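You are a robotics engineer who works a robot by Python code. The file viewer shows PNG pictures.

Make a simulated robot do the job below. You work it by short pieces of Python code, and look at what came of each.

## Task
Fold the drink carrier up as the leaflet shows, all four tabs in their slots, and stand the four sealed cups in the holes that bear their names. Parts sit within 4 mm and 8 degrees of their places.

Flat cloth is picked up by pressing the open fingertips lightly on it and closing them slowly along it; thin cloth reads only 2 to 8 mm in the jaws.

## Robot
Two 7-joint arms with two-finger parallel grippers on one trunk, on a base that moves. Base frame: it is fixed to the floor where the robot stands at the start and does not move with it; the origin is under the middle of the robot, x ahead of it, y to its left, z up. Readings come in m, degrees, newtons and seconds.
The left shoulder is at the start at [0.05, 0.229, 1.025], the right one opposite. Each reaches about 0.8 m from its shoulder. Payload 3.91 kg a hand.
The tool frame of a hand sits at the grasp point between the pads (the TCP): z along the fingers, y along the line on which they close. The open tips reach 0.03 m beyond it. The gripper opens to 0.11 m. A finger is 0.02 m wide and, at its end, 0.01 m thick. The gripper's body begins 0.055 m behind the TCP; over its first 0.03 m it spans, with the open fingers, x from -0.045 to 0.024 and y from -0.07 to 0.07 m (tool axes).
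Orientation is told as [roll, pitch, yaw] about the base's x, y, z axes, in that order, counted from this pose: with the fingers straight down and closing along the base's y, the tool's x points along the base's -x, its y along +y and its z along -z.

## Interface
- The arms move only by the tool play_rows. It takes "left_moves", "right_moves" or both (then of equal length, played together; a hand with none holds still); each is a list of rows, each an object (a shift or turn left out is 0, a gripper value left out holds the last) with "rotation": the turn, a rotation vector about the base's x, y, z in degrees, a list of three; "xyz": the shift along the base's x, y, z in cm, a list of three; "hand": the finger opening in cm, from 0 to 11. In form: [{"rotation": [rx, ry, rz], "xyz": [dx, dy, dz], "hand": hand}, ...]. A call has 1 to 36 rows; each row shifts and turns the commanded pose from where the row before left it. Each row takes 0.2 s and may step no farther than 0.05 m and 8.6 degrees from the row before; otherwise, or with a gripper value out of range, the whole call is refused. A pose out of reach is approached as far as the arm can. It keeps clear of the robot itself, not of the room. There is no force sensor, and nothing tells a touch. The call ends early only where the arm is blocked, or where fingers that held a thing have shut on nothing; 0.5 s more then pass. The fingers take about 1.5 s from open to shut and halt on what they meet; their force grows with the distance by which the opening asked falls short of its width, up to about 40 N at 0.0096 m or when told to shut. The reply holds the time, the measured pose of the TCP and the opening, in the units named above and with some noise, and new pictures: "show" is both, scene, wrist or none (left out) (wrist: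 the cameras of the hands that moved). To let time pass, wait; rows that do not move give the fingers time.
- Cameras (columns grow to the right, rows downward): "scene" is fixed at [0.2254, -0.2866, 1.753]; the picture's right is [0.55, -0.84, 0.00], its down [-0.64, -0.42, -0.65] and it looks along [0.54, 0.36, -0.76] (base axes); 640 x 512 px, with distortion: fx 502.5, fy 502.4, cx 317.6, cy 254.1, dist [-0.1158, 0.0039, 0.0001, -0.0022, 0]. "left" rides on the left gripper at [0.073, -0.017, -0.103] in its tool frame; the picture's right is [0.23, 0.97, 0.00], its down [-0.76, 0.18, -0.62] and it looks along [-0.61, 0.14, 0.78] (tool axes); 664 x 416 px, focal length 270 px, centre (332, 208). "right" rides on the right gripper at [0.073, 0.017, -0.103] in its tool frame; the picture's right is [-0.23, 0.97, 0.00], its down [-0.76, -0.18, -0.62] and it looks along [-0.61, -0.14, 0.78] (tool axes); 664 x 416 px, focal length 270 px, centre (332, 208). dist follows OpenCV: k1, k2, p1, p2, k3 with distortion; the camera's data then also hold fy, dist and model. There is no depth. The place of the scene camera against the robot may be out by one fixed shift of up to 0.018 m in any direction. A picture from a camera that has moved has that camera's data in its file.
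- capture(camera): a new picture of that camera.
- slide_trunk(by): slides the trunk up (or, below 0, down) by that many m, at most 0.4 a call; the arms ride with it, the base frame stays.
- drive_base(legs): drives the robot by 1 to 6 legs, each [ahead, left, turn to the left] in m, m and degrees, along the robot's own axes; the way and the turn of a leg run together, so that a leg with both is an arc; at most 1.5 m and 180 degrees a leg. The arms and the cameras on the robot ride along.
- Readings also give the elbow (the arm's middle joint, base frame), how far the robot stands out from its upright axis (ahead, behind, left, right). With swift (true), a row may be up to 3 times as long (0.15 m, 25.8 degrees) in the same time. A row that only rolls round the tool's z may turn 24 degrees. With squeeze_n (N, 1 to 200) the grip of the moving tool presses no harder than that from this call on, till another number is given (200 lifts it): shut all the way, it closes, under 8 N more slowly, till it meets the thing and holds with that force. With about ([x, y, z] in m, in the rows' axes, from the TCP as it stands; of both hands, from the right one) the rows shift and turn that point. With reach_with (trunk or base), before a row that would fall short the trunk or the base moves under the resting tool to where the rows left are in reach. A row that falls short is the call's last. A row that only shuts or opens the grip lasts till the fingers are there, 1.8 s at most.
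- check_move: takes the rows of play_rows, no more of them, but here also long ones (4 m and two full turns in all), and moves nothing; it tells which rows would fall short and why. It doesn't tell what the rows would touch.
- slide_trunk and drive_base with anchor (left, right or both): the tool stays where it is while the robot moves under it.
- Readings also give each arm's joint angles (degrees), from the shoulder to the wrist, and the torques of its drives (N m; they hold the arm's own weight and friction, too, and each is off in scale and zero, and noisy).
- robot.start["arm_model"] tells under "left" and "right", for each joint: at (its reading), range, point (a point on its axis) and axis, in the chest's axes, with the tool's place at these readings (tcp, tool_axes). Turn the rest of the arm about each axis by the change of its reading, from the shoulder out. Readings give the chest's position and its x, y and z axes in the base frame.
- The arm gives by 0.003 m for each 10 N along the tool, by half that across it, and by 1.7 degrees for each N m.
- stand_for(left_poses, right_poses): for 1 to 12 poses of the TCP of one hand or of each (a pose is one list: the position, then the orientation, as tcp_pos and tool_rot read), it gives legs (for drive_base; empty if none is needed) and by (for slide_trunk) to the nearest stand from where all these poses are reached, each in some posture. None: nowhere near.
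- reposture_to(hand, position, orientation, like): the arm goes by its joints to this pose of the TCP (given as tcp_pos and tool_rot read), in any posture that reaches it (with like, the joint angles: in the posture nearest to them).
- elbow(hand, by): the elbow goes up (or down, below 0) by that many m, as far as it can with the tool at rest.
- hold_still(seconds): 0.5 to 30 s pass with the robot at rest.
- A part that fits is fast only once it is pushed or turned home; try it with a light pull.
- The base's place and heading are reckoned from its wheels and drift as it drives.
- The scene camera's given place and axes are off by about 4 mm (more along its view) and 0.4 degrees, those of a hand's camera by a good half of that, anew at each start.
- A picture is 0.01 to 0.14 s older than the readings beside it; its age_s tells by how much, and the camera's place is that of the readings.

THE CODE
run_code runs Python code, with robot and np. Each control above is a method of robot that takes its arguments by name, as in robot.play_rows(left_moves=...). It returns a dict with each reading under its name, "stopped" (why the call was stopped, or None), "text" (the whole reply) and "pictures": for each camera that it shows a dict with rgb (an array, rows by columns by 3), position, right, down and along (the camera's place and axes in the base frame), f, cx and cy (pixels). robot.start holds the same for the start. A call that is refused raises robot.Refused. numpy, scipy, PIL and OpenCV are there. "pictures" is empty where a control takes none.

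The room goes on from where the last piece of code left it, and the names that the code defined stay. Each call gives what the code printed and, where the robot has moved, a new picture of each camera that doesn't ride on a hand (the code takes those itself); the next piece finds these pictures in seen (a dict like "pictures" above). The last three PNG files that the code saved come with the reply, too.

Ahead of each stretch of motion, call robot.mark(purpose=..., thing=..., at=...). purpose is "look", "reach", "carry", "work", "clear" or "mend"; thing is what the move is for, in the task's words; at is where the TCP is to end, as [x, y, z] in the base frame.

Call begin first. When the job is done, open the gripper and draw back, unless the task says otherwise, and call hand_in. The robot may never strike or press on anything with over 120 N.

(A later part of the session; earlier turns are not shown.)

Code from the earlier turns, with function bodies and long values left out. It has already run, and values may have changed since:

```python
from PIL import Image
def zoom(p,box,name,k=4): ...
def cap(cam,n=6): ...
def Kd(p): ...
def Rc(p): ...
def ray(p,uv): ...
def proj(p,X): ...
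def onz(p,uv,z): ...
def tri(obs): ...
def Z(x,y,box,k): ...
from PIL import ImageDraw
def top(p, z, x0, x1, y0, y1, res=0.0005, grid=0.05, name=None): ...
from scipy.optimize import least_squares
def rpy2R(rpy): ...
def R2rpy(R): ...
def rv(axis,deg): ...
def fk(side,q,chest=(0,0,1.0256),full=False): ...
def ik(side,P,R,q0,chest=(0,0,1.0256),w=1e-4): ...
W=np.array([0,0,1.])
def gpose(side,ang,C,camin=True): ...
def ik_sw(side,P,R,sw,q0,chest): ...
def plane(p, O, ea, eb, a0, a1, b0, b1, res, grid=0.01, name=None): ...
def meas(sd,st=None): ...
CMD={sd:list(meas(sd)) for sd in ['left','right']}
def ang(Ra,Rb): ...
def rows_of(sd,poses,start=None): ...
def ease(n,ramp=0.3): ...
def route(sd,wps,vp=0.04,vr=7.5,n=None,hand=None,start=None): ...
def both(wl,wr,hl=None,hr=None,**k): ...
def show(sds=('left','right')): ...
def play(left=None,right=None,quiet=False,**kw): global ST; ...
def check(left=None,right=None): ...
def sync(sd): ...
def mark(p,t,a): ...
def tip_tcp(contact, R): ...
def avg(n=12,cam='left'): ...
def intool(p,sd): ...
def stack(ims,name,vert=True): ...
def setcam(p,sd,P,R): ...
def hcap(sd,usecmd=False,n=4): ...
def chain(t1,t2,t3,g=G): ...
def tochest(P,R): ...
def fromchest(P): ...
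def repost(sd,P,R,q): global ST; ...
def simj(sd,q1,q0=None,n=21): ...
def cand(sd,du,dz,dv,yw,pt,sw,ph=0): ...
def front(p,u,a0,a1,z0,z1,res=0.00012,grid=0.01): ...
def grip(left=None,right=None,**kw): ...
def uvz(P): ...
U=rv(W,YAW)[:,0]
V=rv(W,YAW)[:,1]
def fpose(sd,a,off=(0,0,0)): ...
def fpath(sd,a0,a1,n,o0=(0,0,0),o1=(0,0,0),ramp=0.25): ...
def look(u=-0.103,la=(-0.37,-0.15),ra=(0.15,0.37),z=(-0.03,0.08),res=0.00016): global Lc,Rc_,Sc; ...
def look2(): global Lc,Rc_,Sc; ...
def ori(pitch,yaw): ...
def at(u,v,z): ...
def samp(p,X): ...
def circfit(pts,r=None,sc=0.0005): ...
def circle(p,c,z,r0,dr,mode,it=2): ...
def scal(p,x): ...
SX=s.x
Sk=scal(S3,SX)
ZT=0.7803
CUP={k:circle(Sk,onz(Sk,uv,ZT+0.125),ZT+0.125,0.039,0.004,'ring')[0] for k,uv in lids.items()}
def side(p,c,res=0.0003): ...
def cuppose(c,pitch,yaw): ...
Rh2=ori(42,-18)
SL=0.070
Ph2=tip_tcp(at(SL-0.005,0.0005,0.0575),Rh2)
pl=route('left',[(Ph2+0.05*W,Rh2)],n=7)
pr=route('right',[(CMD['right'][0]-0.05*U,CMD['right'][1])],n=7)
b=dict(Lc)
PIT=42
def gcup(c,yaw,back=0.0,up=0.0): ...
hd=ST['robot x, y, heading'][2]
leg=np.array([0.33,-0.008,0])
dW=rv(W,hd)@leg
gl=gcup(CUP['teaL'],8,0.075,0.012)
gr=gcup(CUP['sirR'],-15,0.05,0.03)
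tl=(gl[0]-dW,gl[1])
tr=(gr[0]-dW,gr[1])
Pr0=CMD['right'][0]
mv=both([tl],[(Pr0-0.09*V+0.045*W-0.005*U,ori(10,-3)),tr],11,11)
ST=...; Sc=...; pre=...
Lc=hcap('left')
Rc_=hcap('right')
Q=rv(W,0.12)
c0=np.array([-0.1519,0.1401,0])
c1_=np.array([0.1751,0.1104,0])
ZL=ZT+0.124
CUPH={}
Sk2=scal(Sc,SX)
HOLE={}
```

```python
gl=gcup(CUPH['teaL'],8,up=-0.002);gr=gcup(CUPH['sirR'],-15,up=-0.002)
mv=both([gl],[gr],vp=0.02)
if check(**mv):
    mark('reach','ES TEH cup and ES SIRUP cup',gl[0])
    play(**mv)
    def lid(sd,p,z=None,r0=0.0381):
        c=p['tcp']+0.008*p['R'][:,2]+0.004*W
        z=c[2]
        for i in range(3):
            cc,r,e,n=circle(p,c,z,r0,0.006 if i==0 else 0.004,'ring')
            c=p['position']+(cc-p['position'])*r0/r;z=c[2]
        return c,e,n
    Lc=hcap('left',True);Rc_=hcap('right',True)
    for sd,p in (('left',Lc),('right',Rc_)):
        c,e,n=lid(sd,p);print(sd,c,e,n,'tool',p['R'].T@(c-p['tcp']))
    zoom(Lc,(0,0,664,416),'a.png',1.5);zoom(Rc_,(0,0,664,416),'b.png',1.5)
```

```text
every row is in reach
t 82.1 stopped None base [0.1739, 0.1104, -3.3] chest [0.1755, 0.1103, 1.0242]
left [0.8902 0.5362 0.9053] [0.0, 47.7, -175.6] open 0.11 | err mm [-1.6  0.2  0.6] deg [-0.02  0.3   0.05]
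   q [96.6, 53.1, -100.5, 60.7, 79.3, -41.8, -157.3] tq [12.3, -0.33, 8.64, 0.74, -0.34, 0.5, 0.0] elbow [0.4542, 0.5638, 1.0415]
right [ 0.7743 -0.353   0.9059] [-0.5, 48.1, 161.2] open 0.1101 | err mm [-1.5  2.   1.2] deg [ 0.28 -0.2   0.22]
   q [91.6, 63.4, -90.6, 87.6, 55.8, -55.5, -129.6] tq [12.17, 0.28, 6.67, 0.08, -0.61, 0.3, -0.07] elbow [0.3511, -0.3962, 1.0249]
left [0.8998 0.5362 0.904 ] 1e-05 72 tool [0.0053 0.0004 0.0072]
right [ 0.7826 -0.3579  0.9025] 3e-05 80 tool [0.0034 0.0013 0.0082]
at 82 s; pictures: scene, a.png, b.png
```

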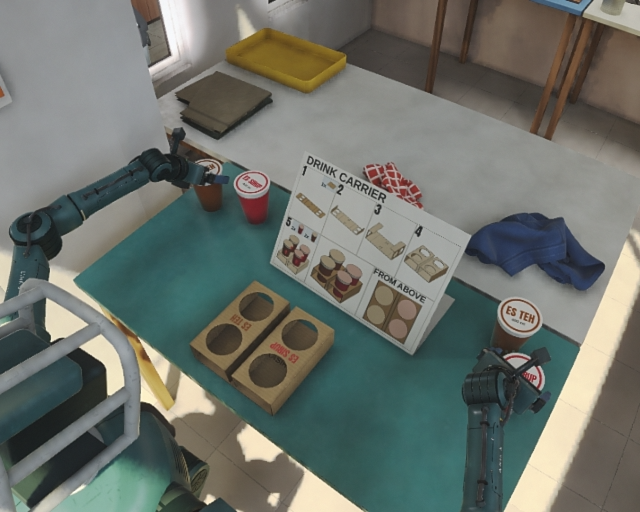

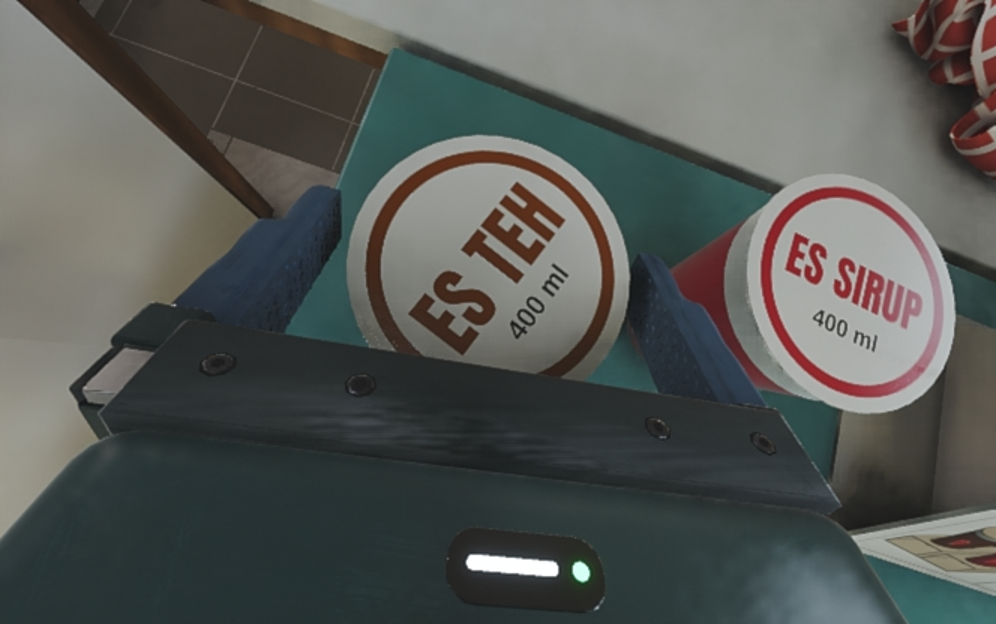

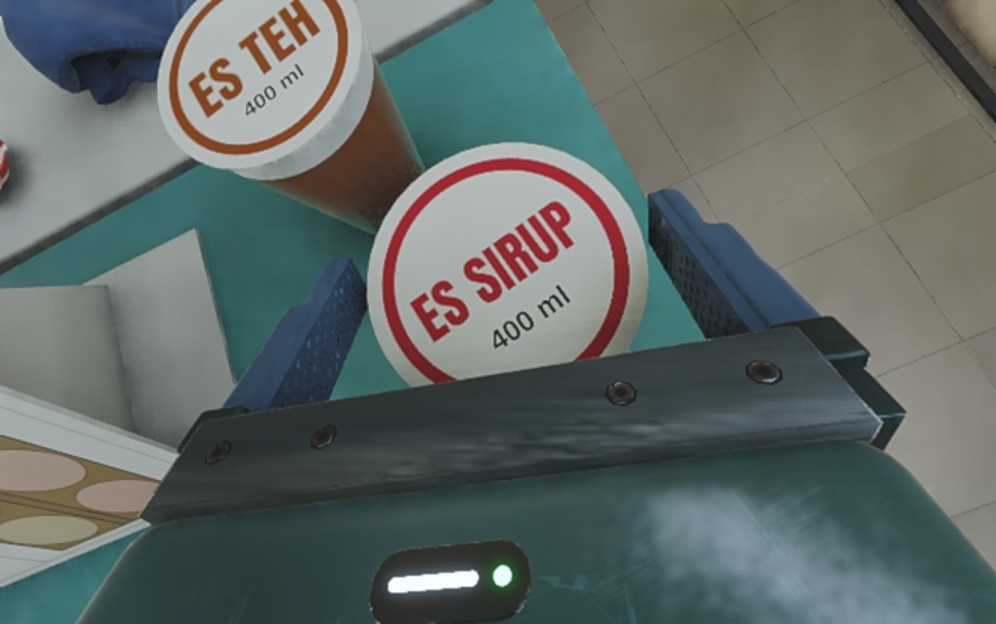

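```python
grip(0,0,squeeze_n=16)
def lid5(sd,p,r0=0.0381):
    c,e,n=lid(sd,p)
    th=np.radians(np.arange(0,360,3));rs=np.arange(r0-0.004,r0+0.004,0.00005);d=np.stack([np.cos(th),np.sin(th),0*th],-1)
    X=c+d[:,None]*rs[None,:,None];v=samp(p,X);g=v[...,1]+v[...,2]
    bg=np.minimum(g[:,:10].mean(1),g[:,-10:].mean(1));ok=(bg>1.8*g.min(1))&(bg>90)
    w=np.clip((bg[:,None]+g.min(1)[:,None])/2-g,0,None);rr=(w*rs).sum(1)/np.maximum(w.sum(1),1e-9)
    pts=(c+d*rr[:,None])[ok];o=p['position'];dv=pts-o
    def f(x):
        nrm=np.array([x[3],x[4],1.]);q=o+dv*(((x[:3]-o)@nrm)/(dv@nrm))[:,None]
        return np.linalg.norm(q-x[:3],axis=1)-r0
    s=least_squares(f,np.r_[c,0,0],loss='soft_l1',f_scale=0.0001);return s.x[:3],np.degrees(s.x[3:]),ok.sum()
REF={};INH={}
for sd in ('left','right'):
    p=hcap(sd,True);REF[sd]=p;c,e,n=lid(sd,p);INH[sd]=p['R'].T@(c-p['tcp']);print(sd,INH[sd],lid5(sd,p))
ZG={sd:CMD[sd][0][2] for sd in CMD}
mark('carry','ES TEH cup',np.r_[HOLE['farL'][:2],ZG['left']+0.003])
play(**both([(CMD['left'][0]+0.085*W-0.012*U,CMD['left'][1])],[(CMD['right'][0]+0.085*W-0.012*U,CMD['right'][1])],vp=0.02))
Lc=hcap('left',True);Rc_=hcap('right',True)
for sd,p in (('left',Lc),('right',Rc_)):
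    c,e,n=lid(sd,p);print(sd,p['R'].T@(c-p['tcp']),lid5(sd,p))
zoom(Lc,(0,0,664,416),'a.png',1.5);zoom(Rc_,(0,0,664,416),'b.png',1.5)
```

```text
t 84.0 stopped None base [0.1739, 0.1103, -3.3] chest [0.1755, 0.1103, 1.0242]
left [0.8898 0.5363 0.9054] [-0.1, 48.0, -175.7] open 0.089 | err mm [-2.   0.3  0.7] deg [0.07 0.01 0.02]
   q [96.5, 53.2, -100.4, 60.9, 79.2, -41.7, -157.4] tq [12.06, 0.62, 8.6, 0.32, -0.43, 0.39, -0.02] elbow [0.4524, 0.563, 1.0446]
right [ 0.7756 -0.3541  0.9074] [-0.5, 48.2, 161.2] open 0.089 | err mm [-0.2  0.9  2.7] deg [ 0.25 -0.3   0.22]
   q [91.5, 63.3, -90.5, 87.4, 55.8, -55.4, -129.5] tq [10.5, -0.88, 5.37, -0.26, -0.13, 0.19, -0.08] elbow [0.3511, -0.3962, 1.0249]
left [0.0053 0.0001 0.0072] (array([0.8998, 0.5366, 0.9038]), array([-0.0507, -0.0557]), np.int64(92))
right [ 0.0024 -0.0001  0.0071] (array([ 0.7823, -0.3563,  0.9024]), array([ 0.1295, -0.1265]), np.int64(93))
t 85.7 stopped None base [0.1739, 0.1104, -3.3] chest [0.1756, 0.1104, 1.0244]
left [0.8798 0.5385 0.9886] [-0.2, 47.7, -175.6] open 0.089 | err mm [-0.1  1.8 -1.1] deg [0.11 0.31 0.2 ]
   q [106.0, 53.9, -99.8, 61.8, 82.2, -51.5, -160.6] tq [14.02, -3.47, 10.83, 0.46, -0.54, 0.92, 0.0] elbow [0.4405, 0.5659, 1.0767]
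right [ 0.7642 -0.3544  0.9898] [-0.3, 48.0, 161.2] open 0.0888 | err mm [ 0.3 -0.2  0.1] deg [ 0.19 -0.06  0.07]
   q [100.3, 63.7, -87.5, 88.1, 62.5, -65.2, -135.8] tq [14.29, -2.02, 8.41, -0.59, -0.93, 0.91, 0.0] elbow [0.3491, -0.397, 1.0513]
left [ 0.0053 -0.      0.0071] (array([0.8889, 0.5381, 0.9878]), array([-0.0222, -0.0589]), np.int64(92))
right [ 0.0024 -0.0001  0.0074] (array([ 0.7705, -0.3559,  0.9865]), array([ 0.1844, -0.0786]), np.int64(93))
at 86 s; pictures: scene, a.png, b.png
```

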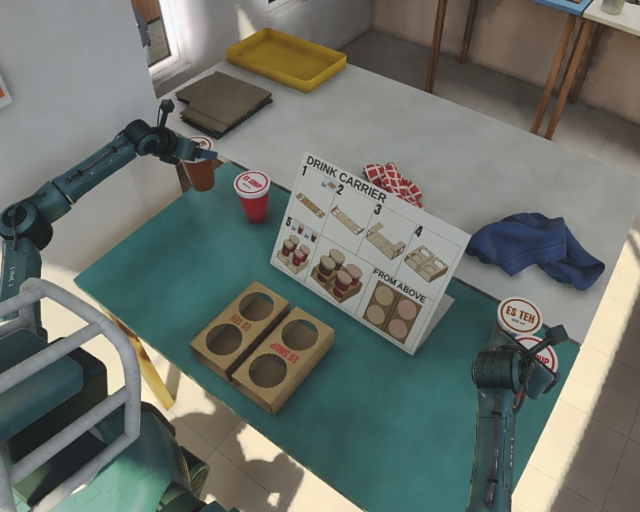

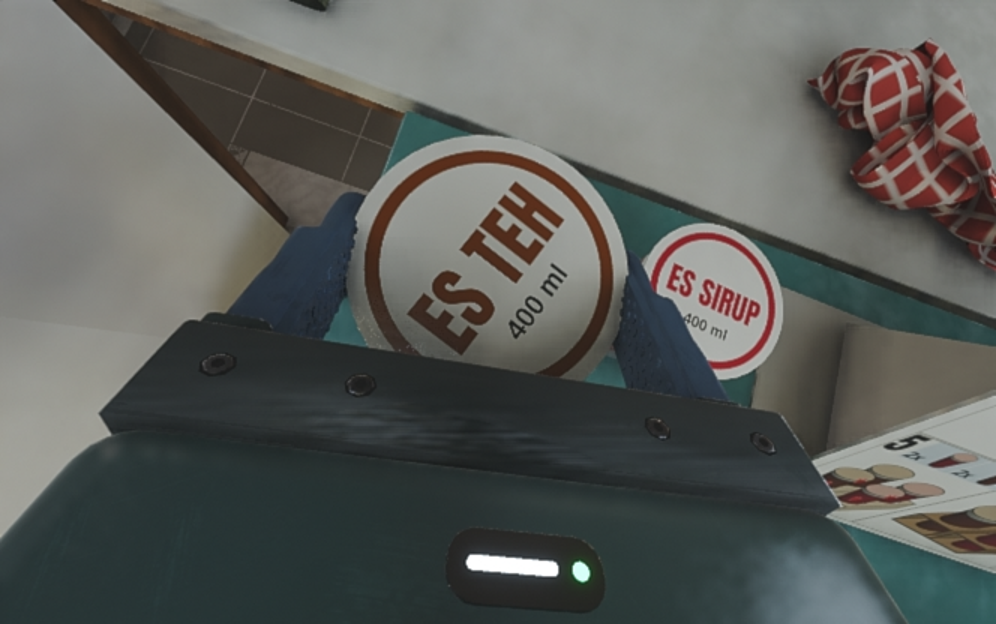

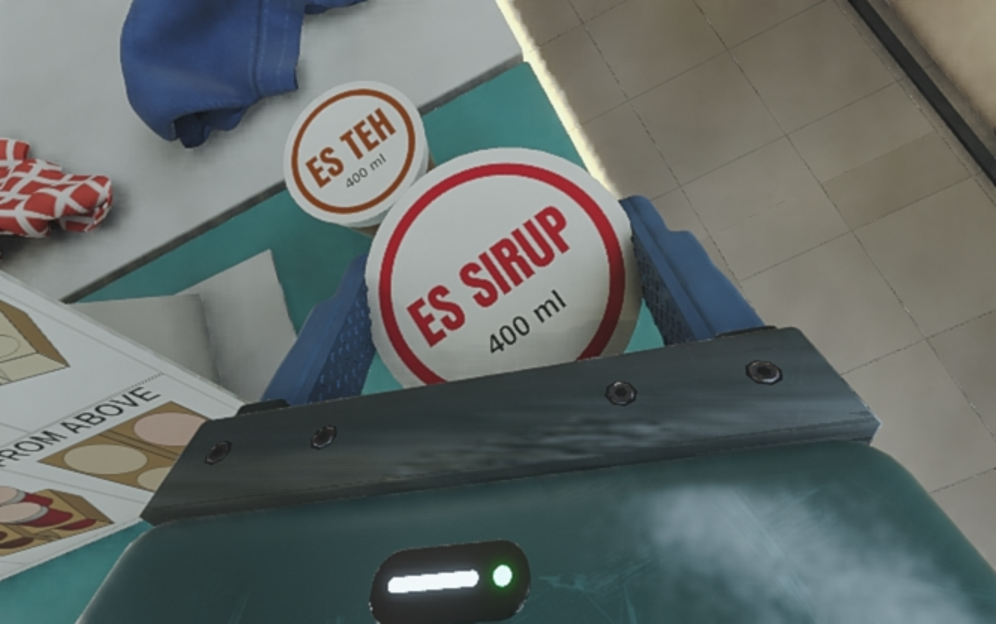

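```python
ODO=np.array([0.0055,0.001,0])
def over(sd,xy,yaw,h):
    R=ori(PIT,yaw);o=R@INH[sd];return np.array([xy[0]-o[0],xy[1]-o[1],ZG[sd]+h]),R
wl=[over('left',(0.78,0.505),2,0.088),over('left',(0.695,0.34),-8,0.088),over('left',HOLE['farL']+ODO,-15,0.074)]
wr=[over('right',(0.69,-0.28),-5,0.088),over('right',(0.665,-0.14),8,0.088)]
mv=both(wl,wr,vp=0.033)
if check(left=mv['left']+[over('left',HOLE['farL']+ODO,-15,0.0)],right=mv['right']+[mv['right'][-1]]):
    play(**mv)
    Lc=hcap('left',True);Rc_=hcap('right',True);Sc=cap('scene',8)
    def holes(p,names):
        o={}
        for nm in names:
            X=HOLE[nm]+ODO;r=circle(p,X,X[2],0.038,0.006,'teal');print(nm,((r[0]-X)*1000).round(1),r[1:]);o[nm]=r[0]
        return o
    holes(Lc,['farR']);holes(Rc_,['farR'])
    c,t,n=lid5('left',Lc);print('lid',((c-HOLE['farL']-ODO)*1000).round(1),t)
    def ov(p,name,k=2):
        im=Image.fromarray(p['rgb']).resize((664*k,416*k),Image.BICUBIC);d=ImageDraw.Draw(im);th=np.radians(np.arange(0,360,6))
        for X in HOLE.values():
            for u,v in (proj(p,X+ODO+0.038*np.stack([np.cos(th),np.sin(th),0*th],-1))+.5)*k: d.ellipse([u-1,v-1,u+1,v+1],fill=(0,255,0))
        im.save(name)
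    ov(Lc,'a.png');ov(Rc_,'b.png')
```

```text
every row is in reach
t 90.0 stopped None base [0.1739, 0.1104, -3.3] chest [0.1759, 0.1103, 1.0237]
left [0.6593 0.1948 0.9787] [0.3, 47.9, 161.5] open 0.089 | err mm [-0.1  1.7  0. ] deg [-0.16  0.16 -0.07]
   q [112.3, 46.3, -97.3, 125.8, 62.7, -69.0, -107.6] tq [10.67, -0.27, 11.11, -0.89, -1.62, 0.25, -0.02] elbow [0.4615, 0.5328, 1.1078]
right [ 0.6561 -0.1418  0.9932] [-0.6, 47.9, -176.3] open 0.0888 | err mm [-2.  -1.2  0.5] deg [ 0.39  0.13 -0.2 ]
   q [103.1, 62.8, -84.8, 124.3, 64.9, -72.8, -121.6] tq [10.84, -1.57, 7.16, -1.78, -1.24, 0.6, -0.05] elbow [0.3474, -0.3964, 1.0615]
farR [ 0.  -2.4  0. ] (np.float64(0.03831), 0.00072, 49)
farR [-0.4 -5.   0. ] (np.float64(0.03777), 0.00034, 61)
lid [ -0.3   0.6 138. ] [0.1969 0.203 ]
at 90 s; pictures: scene, a.png, b.png
```

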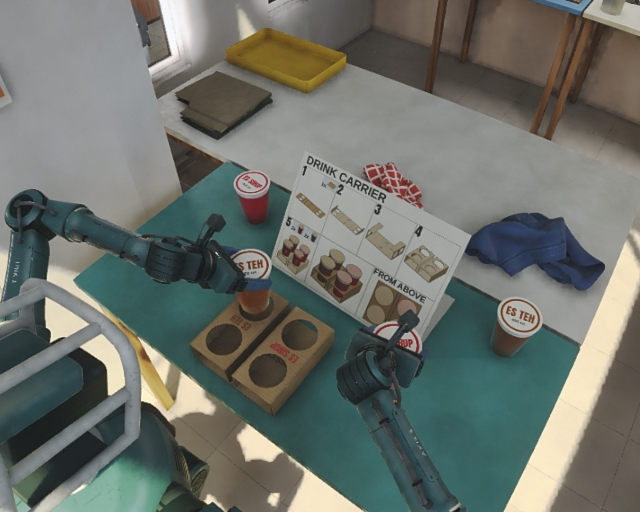

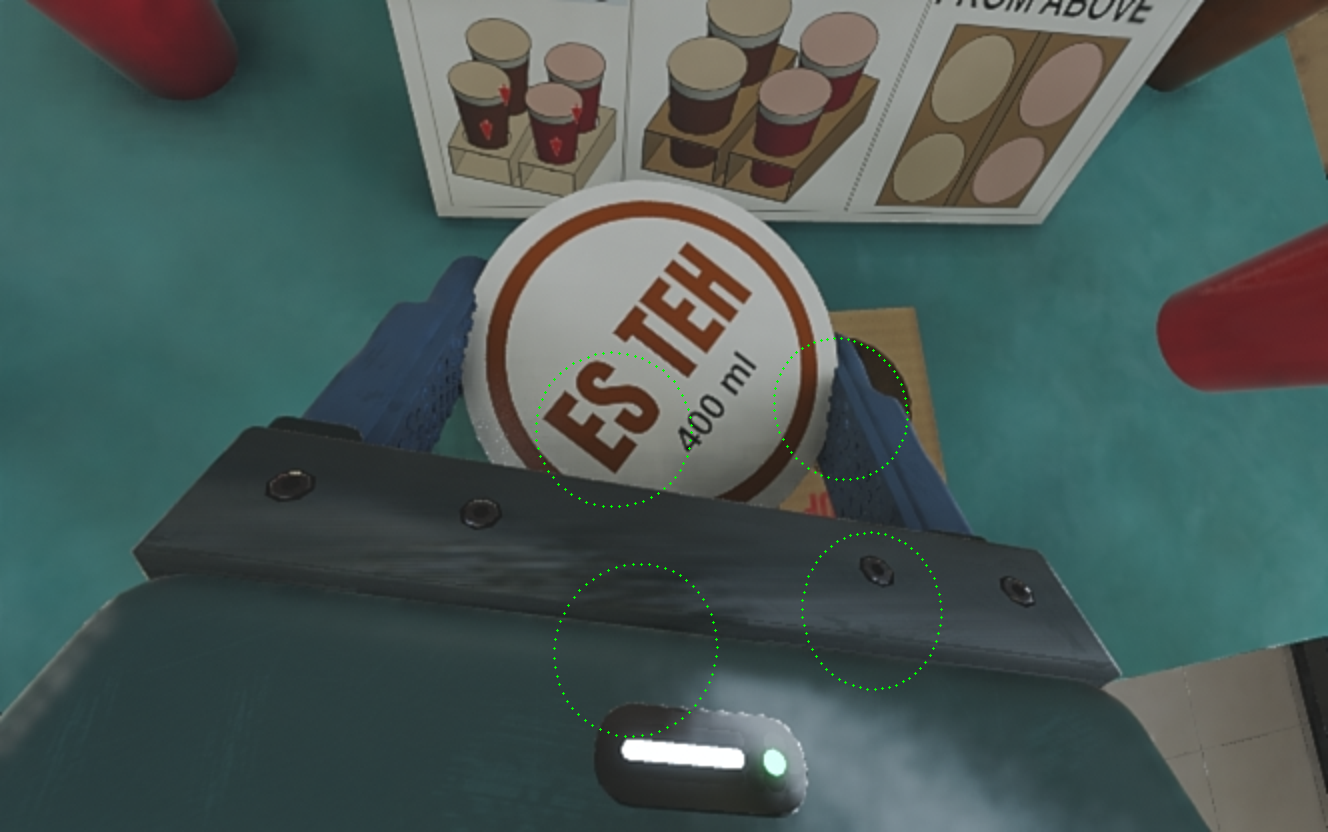

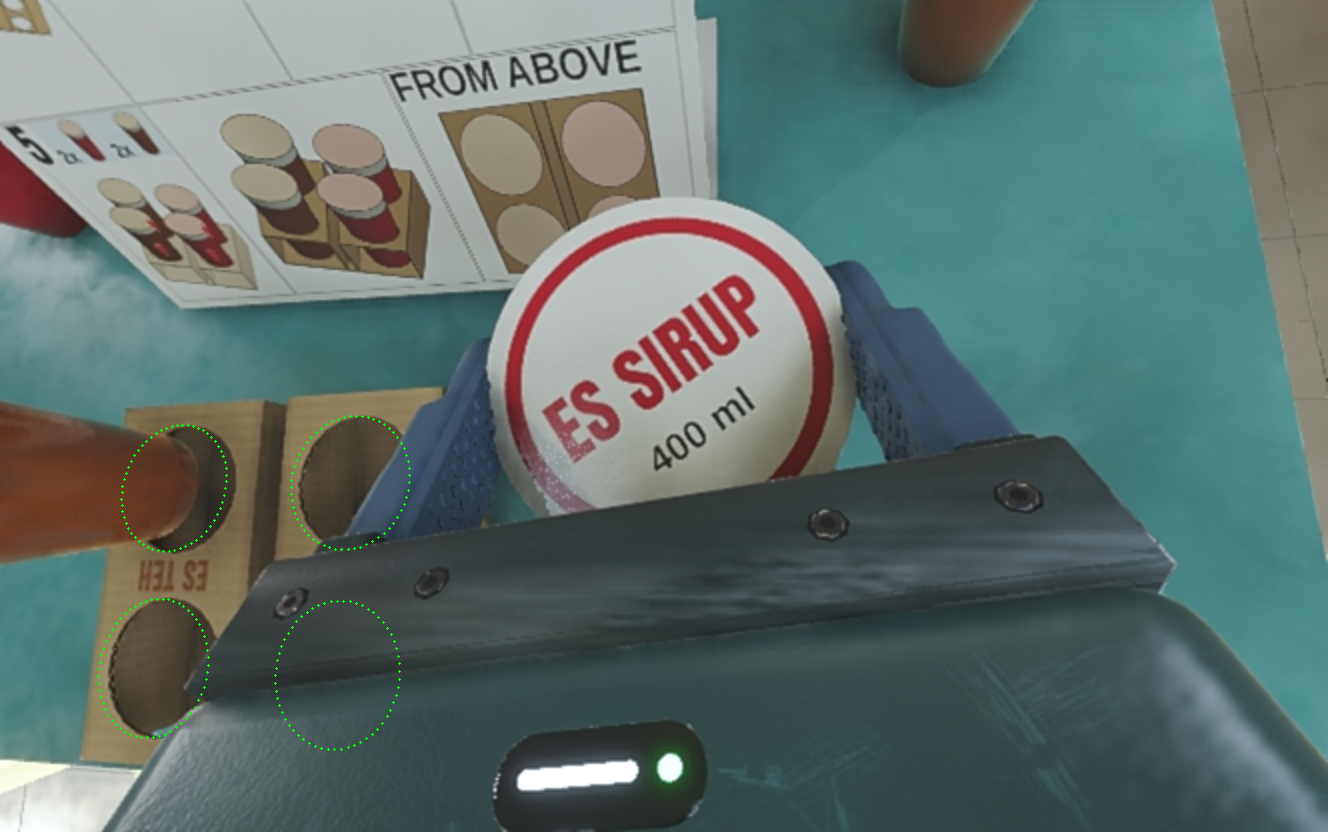

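```python
ODO=np.array([0.0055,-0.0017,0])
play(left=route('left',[over('left',HOLE['farL']+ODO,-15,0.022)],vp=0.015))
def scenelid(nm,h):
    global Sc
    Sc=cap('scene',8);S=scal(Sc,SX);z=ZT+0.123+h
    r=circle(S,HOLE[nm],z,0.0384,0.005,'ring');print('scene lid - hole',((r[0]-HOLE[nm])*1000).round(1),r[1:]);return r[0]-HOLE[nm]
Lc=hcap('left',True);Rc_=hcap('right',True)
holes(Lc,['farR']);hr=holes(Rc_,['farR','nearL'])
c,t,n=lid5('left',Lc);print('lid',((c-HOLE['farL']-ODO)*1000).round(1),t)
scenelid('farL',0.022)
ov(Lc,'a.png')
X=HOLE['farL']+ODO
stack([plane(Rc_,X,-V,U,-0.06,0.06,-0.06,0.06,0.0002),plane(scal(Sc,SX),HOLE['farL'],-V,U,-0.06,0.06,-0.06,0.06,0.0002)],'b.png',False)
```

```text
t 91.5 stopped None base [0.1739, 0.1104, -3.3] chest [0.1758, 0.1103, 1.0237]
left [0.6591 0.1926 0.9266] [0.2, 47.9, 161.4] open 0.089 | err mm [-0.3  2.2 -0.1] deg [-0.1   0.14 -0.1 ]
   q [105.7, 46.1, -100.9, 127.7, 52.3, -67.1, -102.7] tq [11.4, 0.69, 11.11, 0.41, -1.61, 0.17, -0.04] elbow [0.4721, 0.5358, 1.0835]
farR [ 0.2 -0.3  0. ] (np.float64(0.03833), 0.00036, 65)
farR [-0.4 -1.9  0. ] (np.float64(0.03789), 0.00037, 61)
nearL [-0. -4.  0.] (np.float64(0.03813), 0.00025, 72)
lid [-0.2  1.  85.6] [0.1681 0.1289]
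scene lid - hole [ 0.2  1.1 85.9] (np.float64(0.03827), 0.00024, 59)
at 91 s; pictures: scene, a.png, b.png
```

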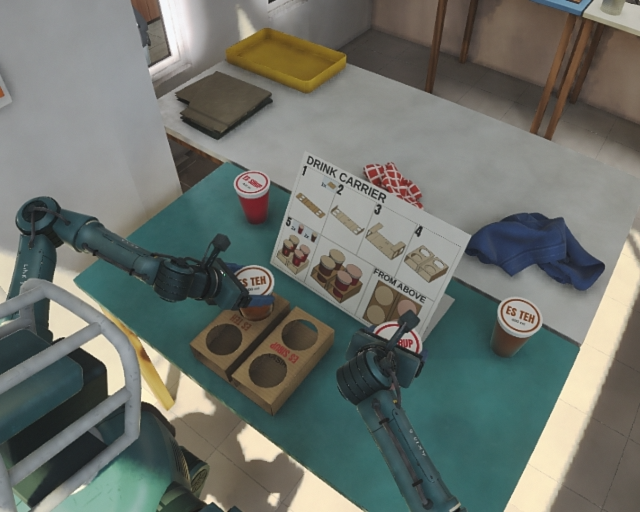

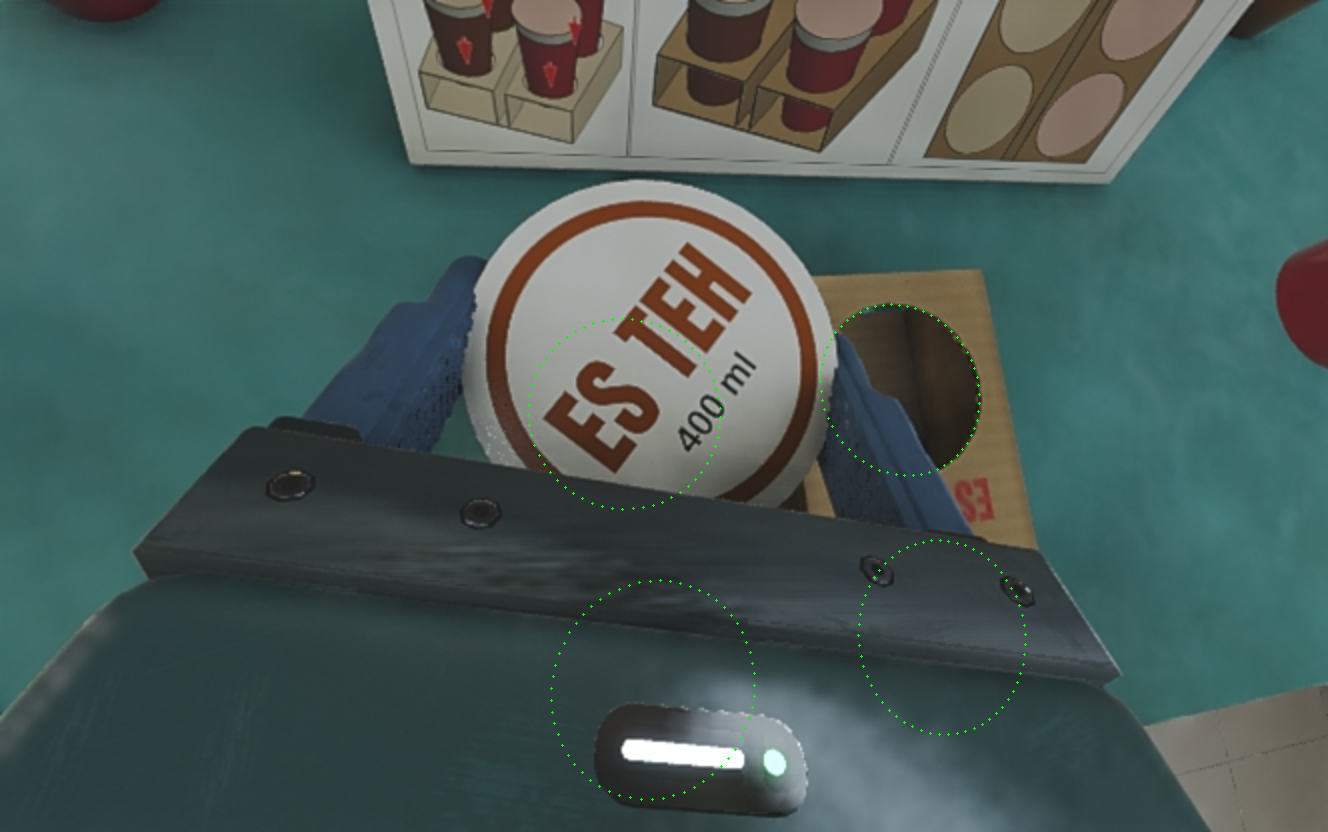

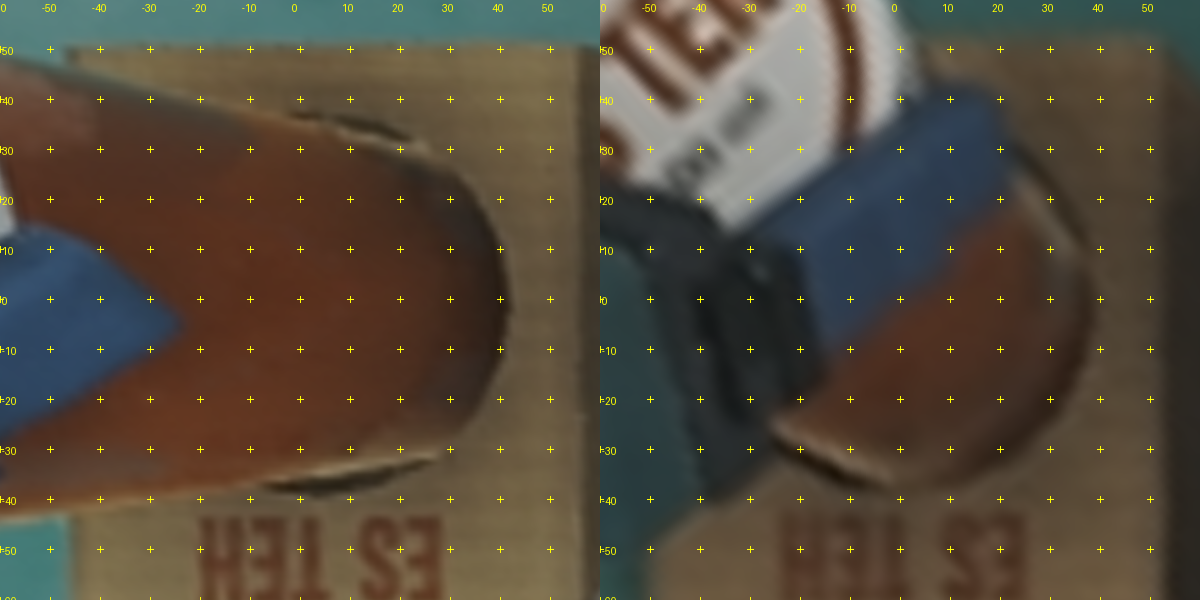

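```python
BI={'left':np.array([0,-0.0011,0]),'right':np.zeros(3)}
play(left=route('left',[over('left',HOLE['farL']+ODO+BI['left'],-15,-0.0005)],vp=0.008))
mark('clear','ES TEH cup',CMD['left'][0]+0.07*W-0.03*U)
grip(left=10.8)
Lc=hcap('left',True)
c,t,n=lid5('left',Lc);print('lid',((c-HOLE['farL']-ODO)*1000).round(1),t);holes(Lc,['farR'])
scenelid('farL',0.003)
ov(Lc,'a.png')
```

```text
t 92.6 stopped None base [0.1739, 0.1103, -3.3] chest [0.1755, 0.1102, 1.0239]
left [0.6589 0.1914 0.9071] [-0.1, 48.2, 161.3] open 0.089 | err mm [-0.5  2.1  2.9] deg [-0.   -0.21  0.02]
   q [103.2, 45.6, -102.2, 128.1, 47.9, -66.8, -100.7] tq [8.14, -0.69, 6.92, 0.89, -0.08, 0.06, 0.02] elbow [0.4752, 0.5296, 1.074]
t 93.4 stopped None base [0.1739, 0.1104, -3.3] chest [0.1756, 0.1102, 1.0237]
left [0.6586 0.1914 0.9036] [-0.5, 47.8, 160.9] open 0.108 | err mm [-0.8  2.1 -0.6] deg [ 0.38  0.08 -0.08]
   q [103.0, 45.4, -102.5, 127.9, 47.8, -66.9, -100.8] tq [9.56, 0.72, 8.86, 0.92, -0.94, 0.06, 0.01] elbow [0.473, 0.5314, 1.073]
lid [ 0.3 -0.7 66.9] [-0.0793  0.0659]
farR [ 0.3 -0.1  0. ] (np.float64(0.0383), 0.00023, 64)
scene lid - hole [ 0.9 -0.3 66.9] (np.float64(0.03851), 0.0002, 68)
at 93 s; pictures: scene, a.png
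```

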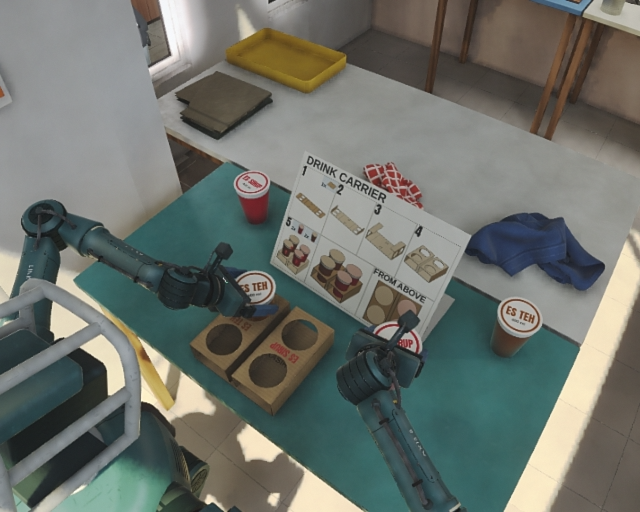

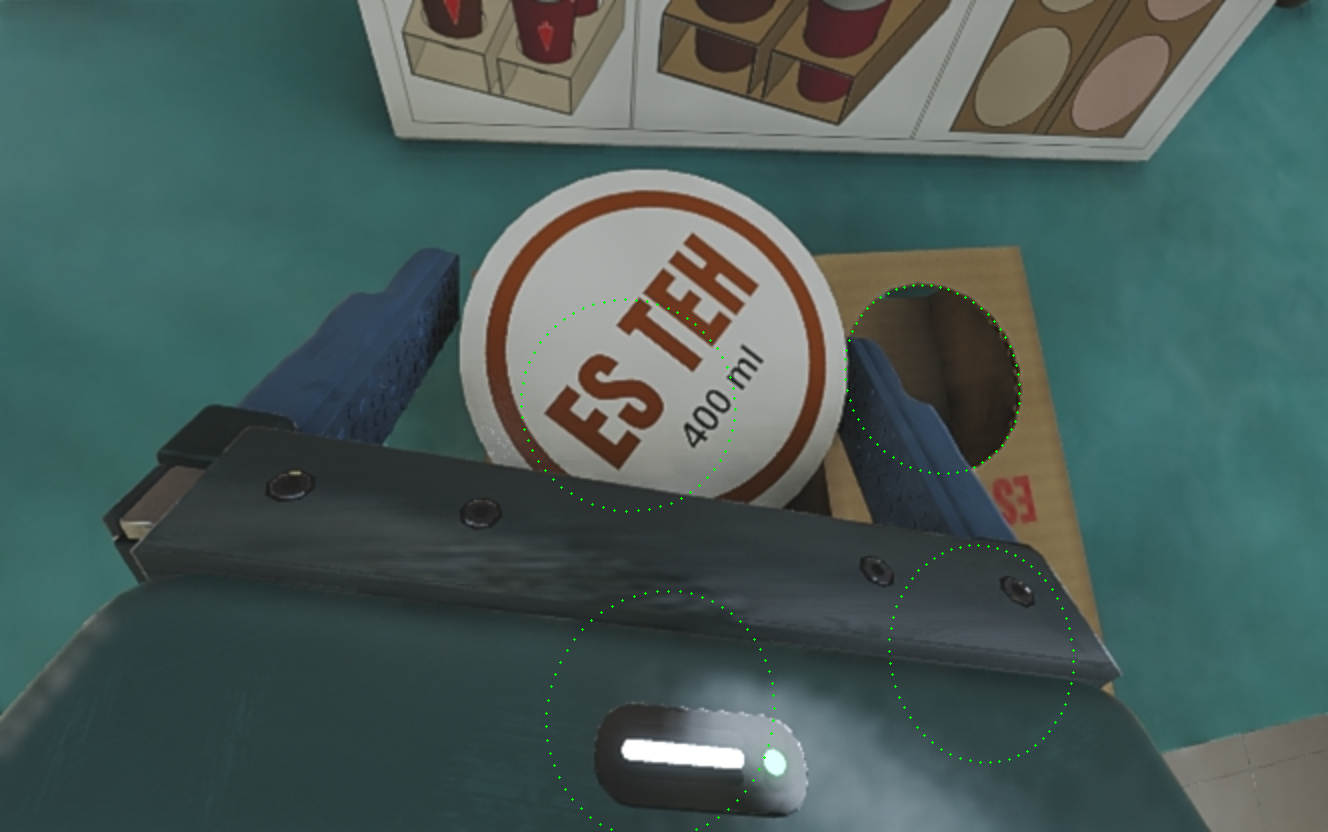

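```python
Pl,Rl=CMD['left']
CUPH['sirL']=CUPH['sirL']+np.array([0.0015,0,0])
pl=route('left',[(Pl+0.055*W-0.012*Rl[:,2],Rl),(np.array([0.735,0.36,0.985]),ori(PIT,-6)),gcup(CUPH['sirL'],0,0.055,0.006)],vp=0.035)
pl=[(p[0],p[1],None if i<5 else 11) for i,p in enumerate(pl)]
k=6;n=len(pl)
pr=[tuple(CMD['right'])]*k+route('right',[over('right',HOLE['farR']+ODO,15,0.074)],n=n-k)
print(n,max(np.linalg.norm(r['xyz']) for r in rows_of('right',pr)))
if check(left=pl+[gcup(CUPH['sirL'],0)],right=pr+[over('right',HOLE['farR']+ODO,15,0.0)]):
    mark('carry','ES SIRUP cup',over('right',HOLE['farR']+ODO,15,0.003)[0])
    play(left=pl,right=pr)
    Lc=hcap('left',True);Rc_=hcap('right',True)
    c,t,n=lid5('right',Rc_);print('lid',((c-HOLE['farR']-ODO)*1000).round(1),t)
    scenelid('farR',0.074)
    r=circle(Lc,CUPH['sirL'],ZL-0.0005,0.0381,0.005,'ring');print(r,CUPH['sirL']);CUPH['sirL']=r[0]
    ov(Lc,'a.png');ov(Rc_,'b.png')
```

```text
17 2.672561464832307
every row is in reach
t 97.5 stopped None base [0.1739, 0.1104, -3.3] chest [0.1748, 0.1112, 1.0245]
left [0.8826 0.4085 0.95  ] [0.0, 47.7, 176.5] open 0.108 | err mm [0.5 2.3 0.5] deg [0.02 0.3  0.15]
   q [102.1, 48.0, -100.2, 73.5, 74.0, -48.8, -146.5] tq [12.97, -1.22, 8.97, 0.4, -0.61, 0.37, 0.03] elbow [0.4688, 0.5405, 1.0655]
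right [0.6539 0.0648 0.9796] [-0.3, 47.9, -168.6] open 0.0888 | err mm [-0.2 -0.6  0.9] deg [0.18 0.14 0.27]
   q [102.4, 27.3, -86.7, 117.3, 57.3, -81.4, -101.6] tq [13.86, 0.82, 7.46, -1.45, -1.4, 0.16, -0.1] elbow [0.4847, -0.2607, 1.0866]
lid [ -0.3   0.4 137.3] [0.1865 1.7139]
scene lid - hole [  1.1  -1.6 137.9] (np.float64(0.03709), 0.00027, 41)
(array([0.9299, 0.3999, 0.9038]), np.float64(0.03829), 6e-05, 90) [0.9289 0.4032 0.9043]
at 97 s; pictures: scene, a.png, b.png
```

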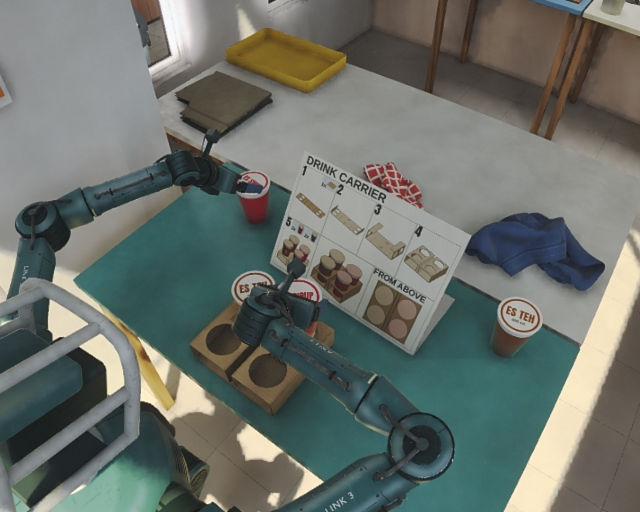

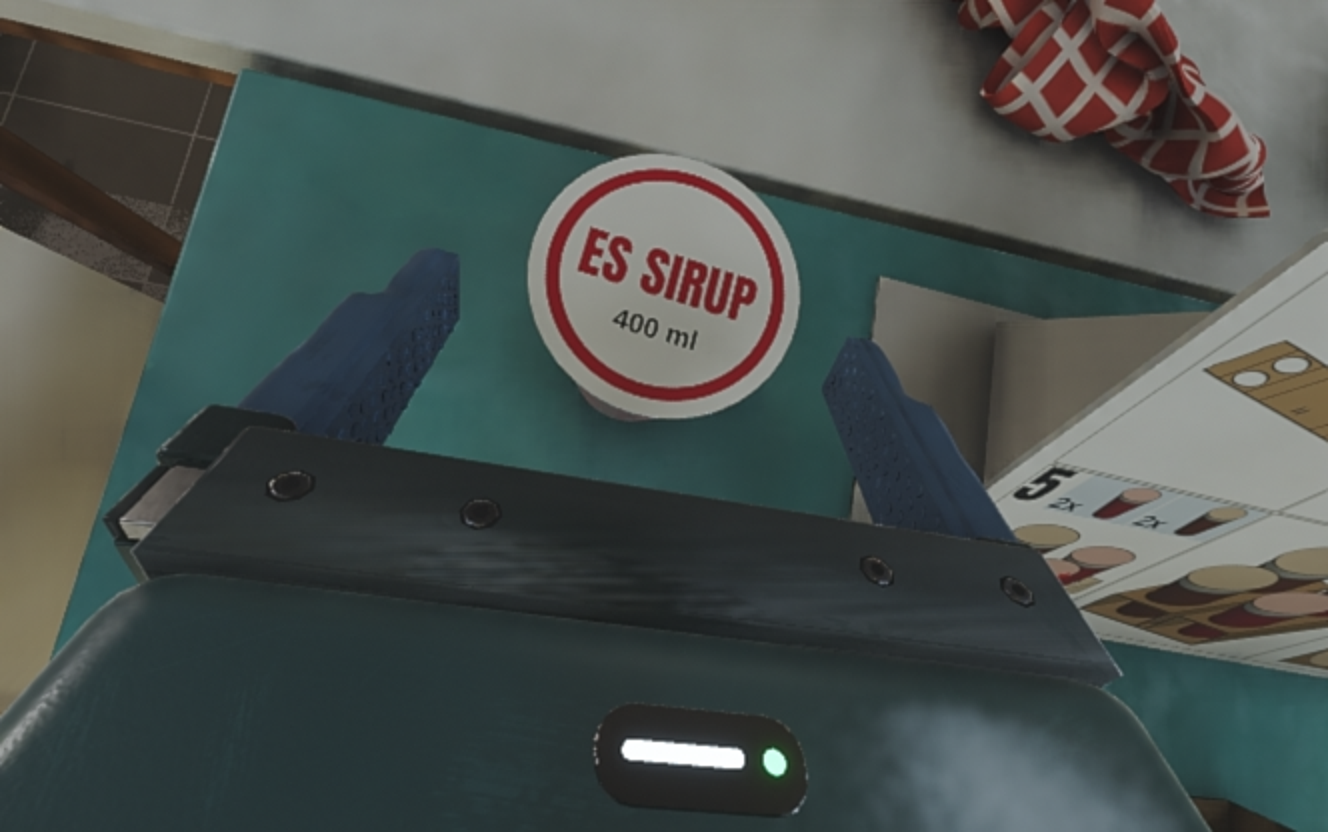

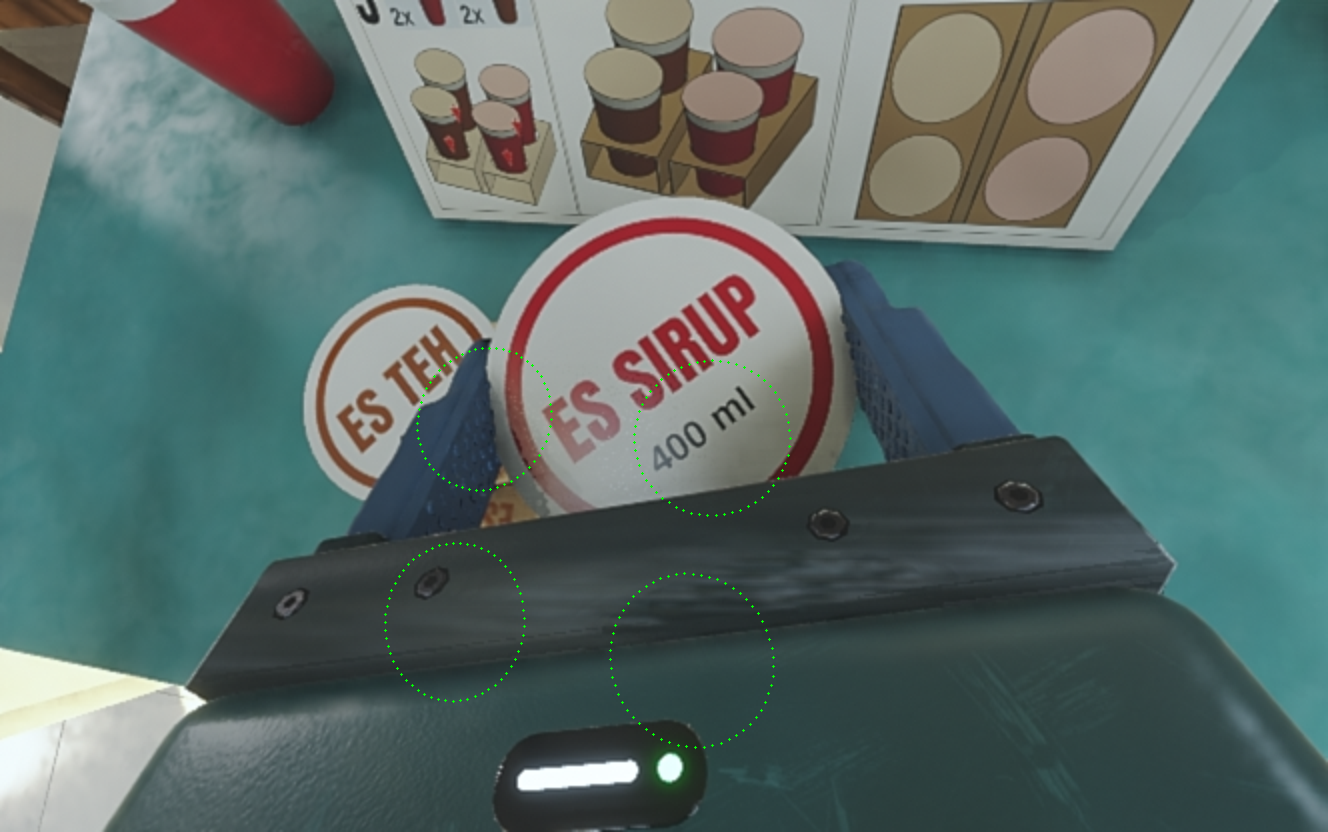

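```python
g=gcup(CUPH['sirL']+np.array([0.001,-0.001,0]),0,up=-0.002)
play(**both([g],[over('right',HOLE['farR']+ODO,15,0.022)],vp=0.016))
Lc=hcap('left',True);Rc_=hcap('right',True)
def placed(p,nm):
    X=HOLE[nm]+ODO;r=circle(p,X,ZT+0.126,0.0381,0.005,'ring');print('placed',nm,((r[0]-X)*1000).round(1),r[1:]);return r[0]-X
c,e,n=lid('right',Rc_);print('lid',((c-HOLE['farR']-ODO)*1000).round(1),Rc_['R'].T@(c-Rc_['tcp']),lid5('right',Rc_)[1])
placed(Rc_,'farL');scenelid('farR',0.022)
c,e,n=lid('left',Lc);print(Lc['R'].T@(c-Lc['tcp']))
ov(Lc,'a.png');ov(Rc_,'b.png')
```

```text
t 99.1 stopped None base [0.1739, 0.1104, -3.3] chest [0.1748, 0.1111, 1.0245]
left [0.9238 0.4011 0.9035] [0.0, 47.6, 176.6] open 0.108 | err mm [-1.1  1.8 -1.2] deg [0.02 0.4  0.25]
   q [95.1, 39.5, -99.0, 58.4, 76.5, -42.7, -152.5] tq [13.89, 0.11, 8.41, 1.09, -0.5, 0.49, 0.04] elbow [0.4989, 0.5021, 1.0431]
right [0.6551 0.0653 0.9268] [-0.3, 47.9, -168.6] open 0.0888 | err mm [ 1.  -0.1  0.1] deg [0.18 0.14 0.27]
   q [97.1, 27.4, -91.3, 119.2, 49.2, -79.3, -97.9] tq [14.1, 0.37, 8.07, -0.99, -1.29, 0.18, -0.09] elbow [0.4881, -0.2632, 1.0578]
lid [-0.5 -0.3 84.7] [ 0.0025 -0.0002  0.0065] [0.3218 1.1853]
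placed farL [ 0.4 -1.6 66.9] (np.float64(0.03793), 0.0, 90)
scene lid - hole [-0.2 -1.1 85.9] (np.float64(0.03836), 0.00027, 44)
[0.0031 0.0006 0.0034]
at 99 s; pictures: scene, a.png, b.png
```

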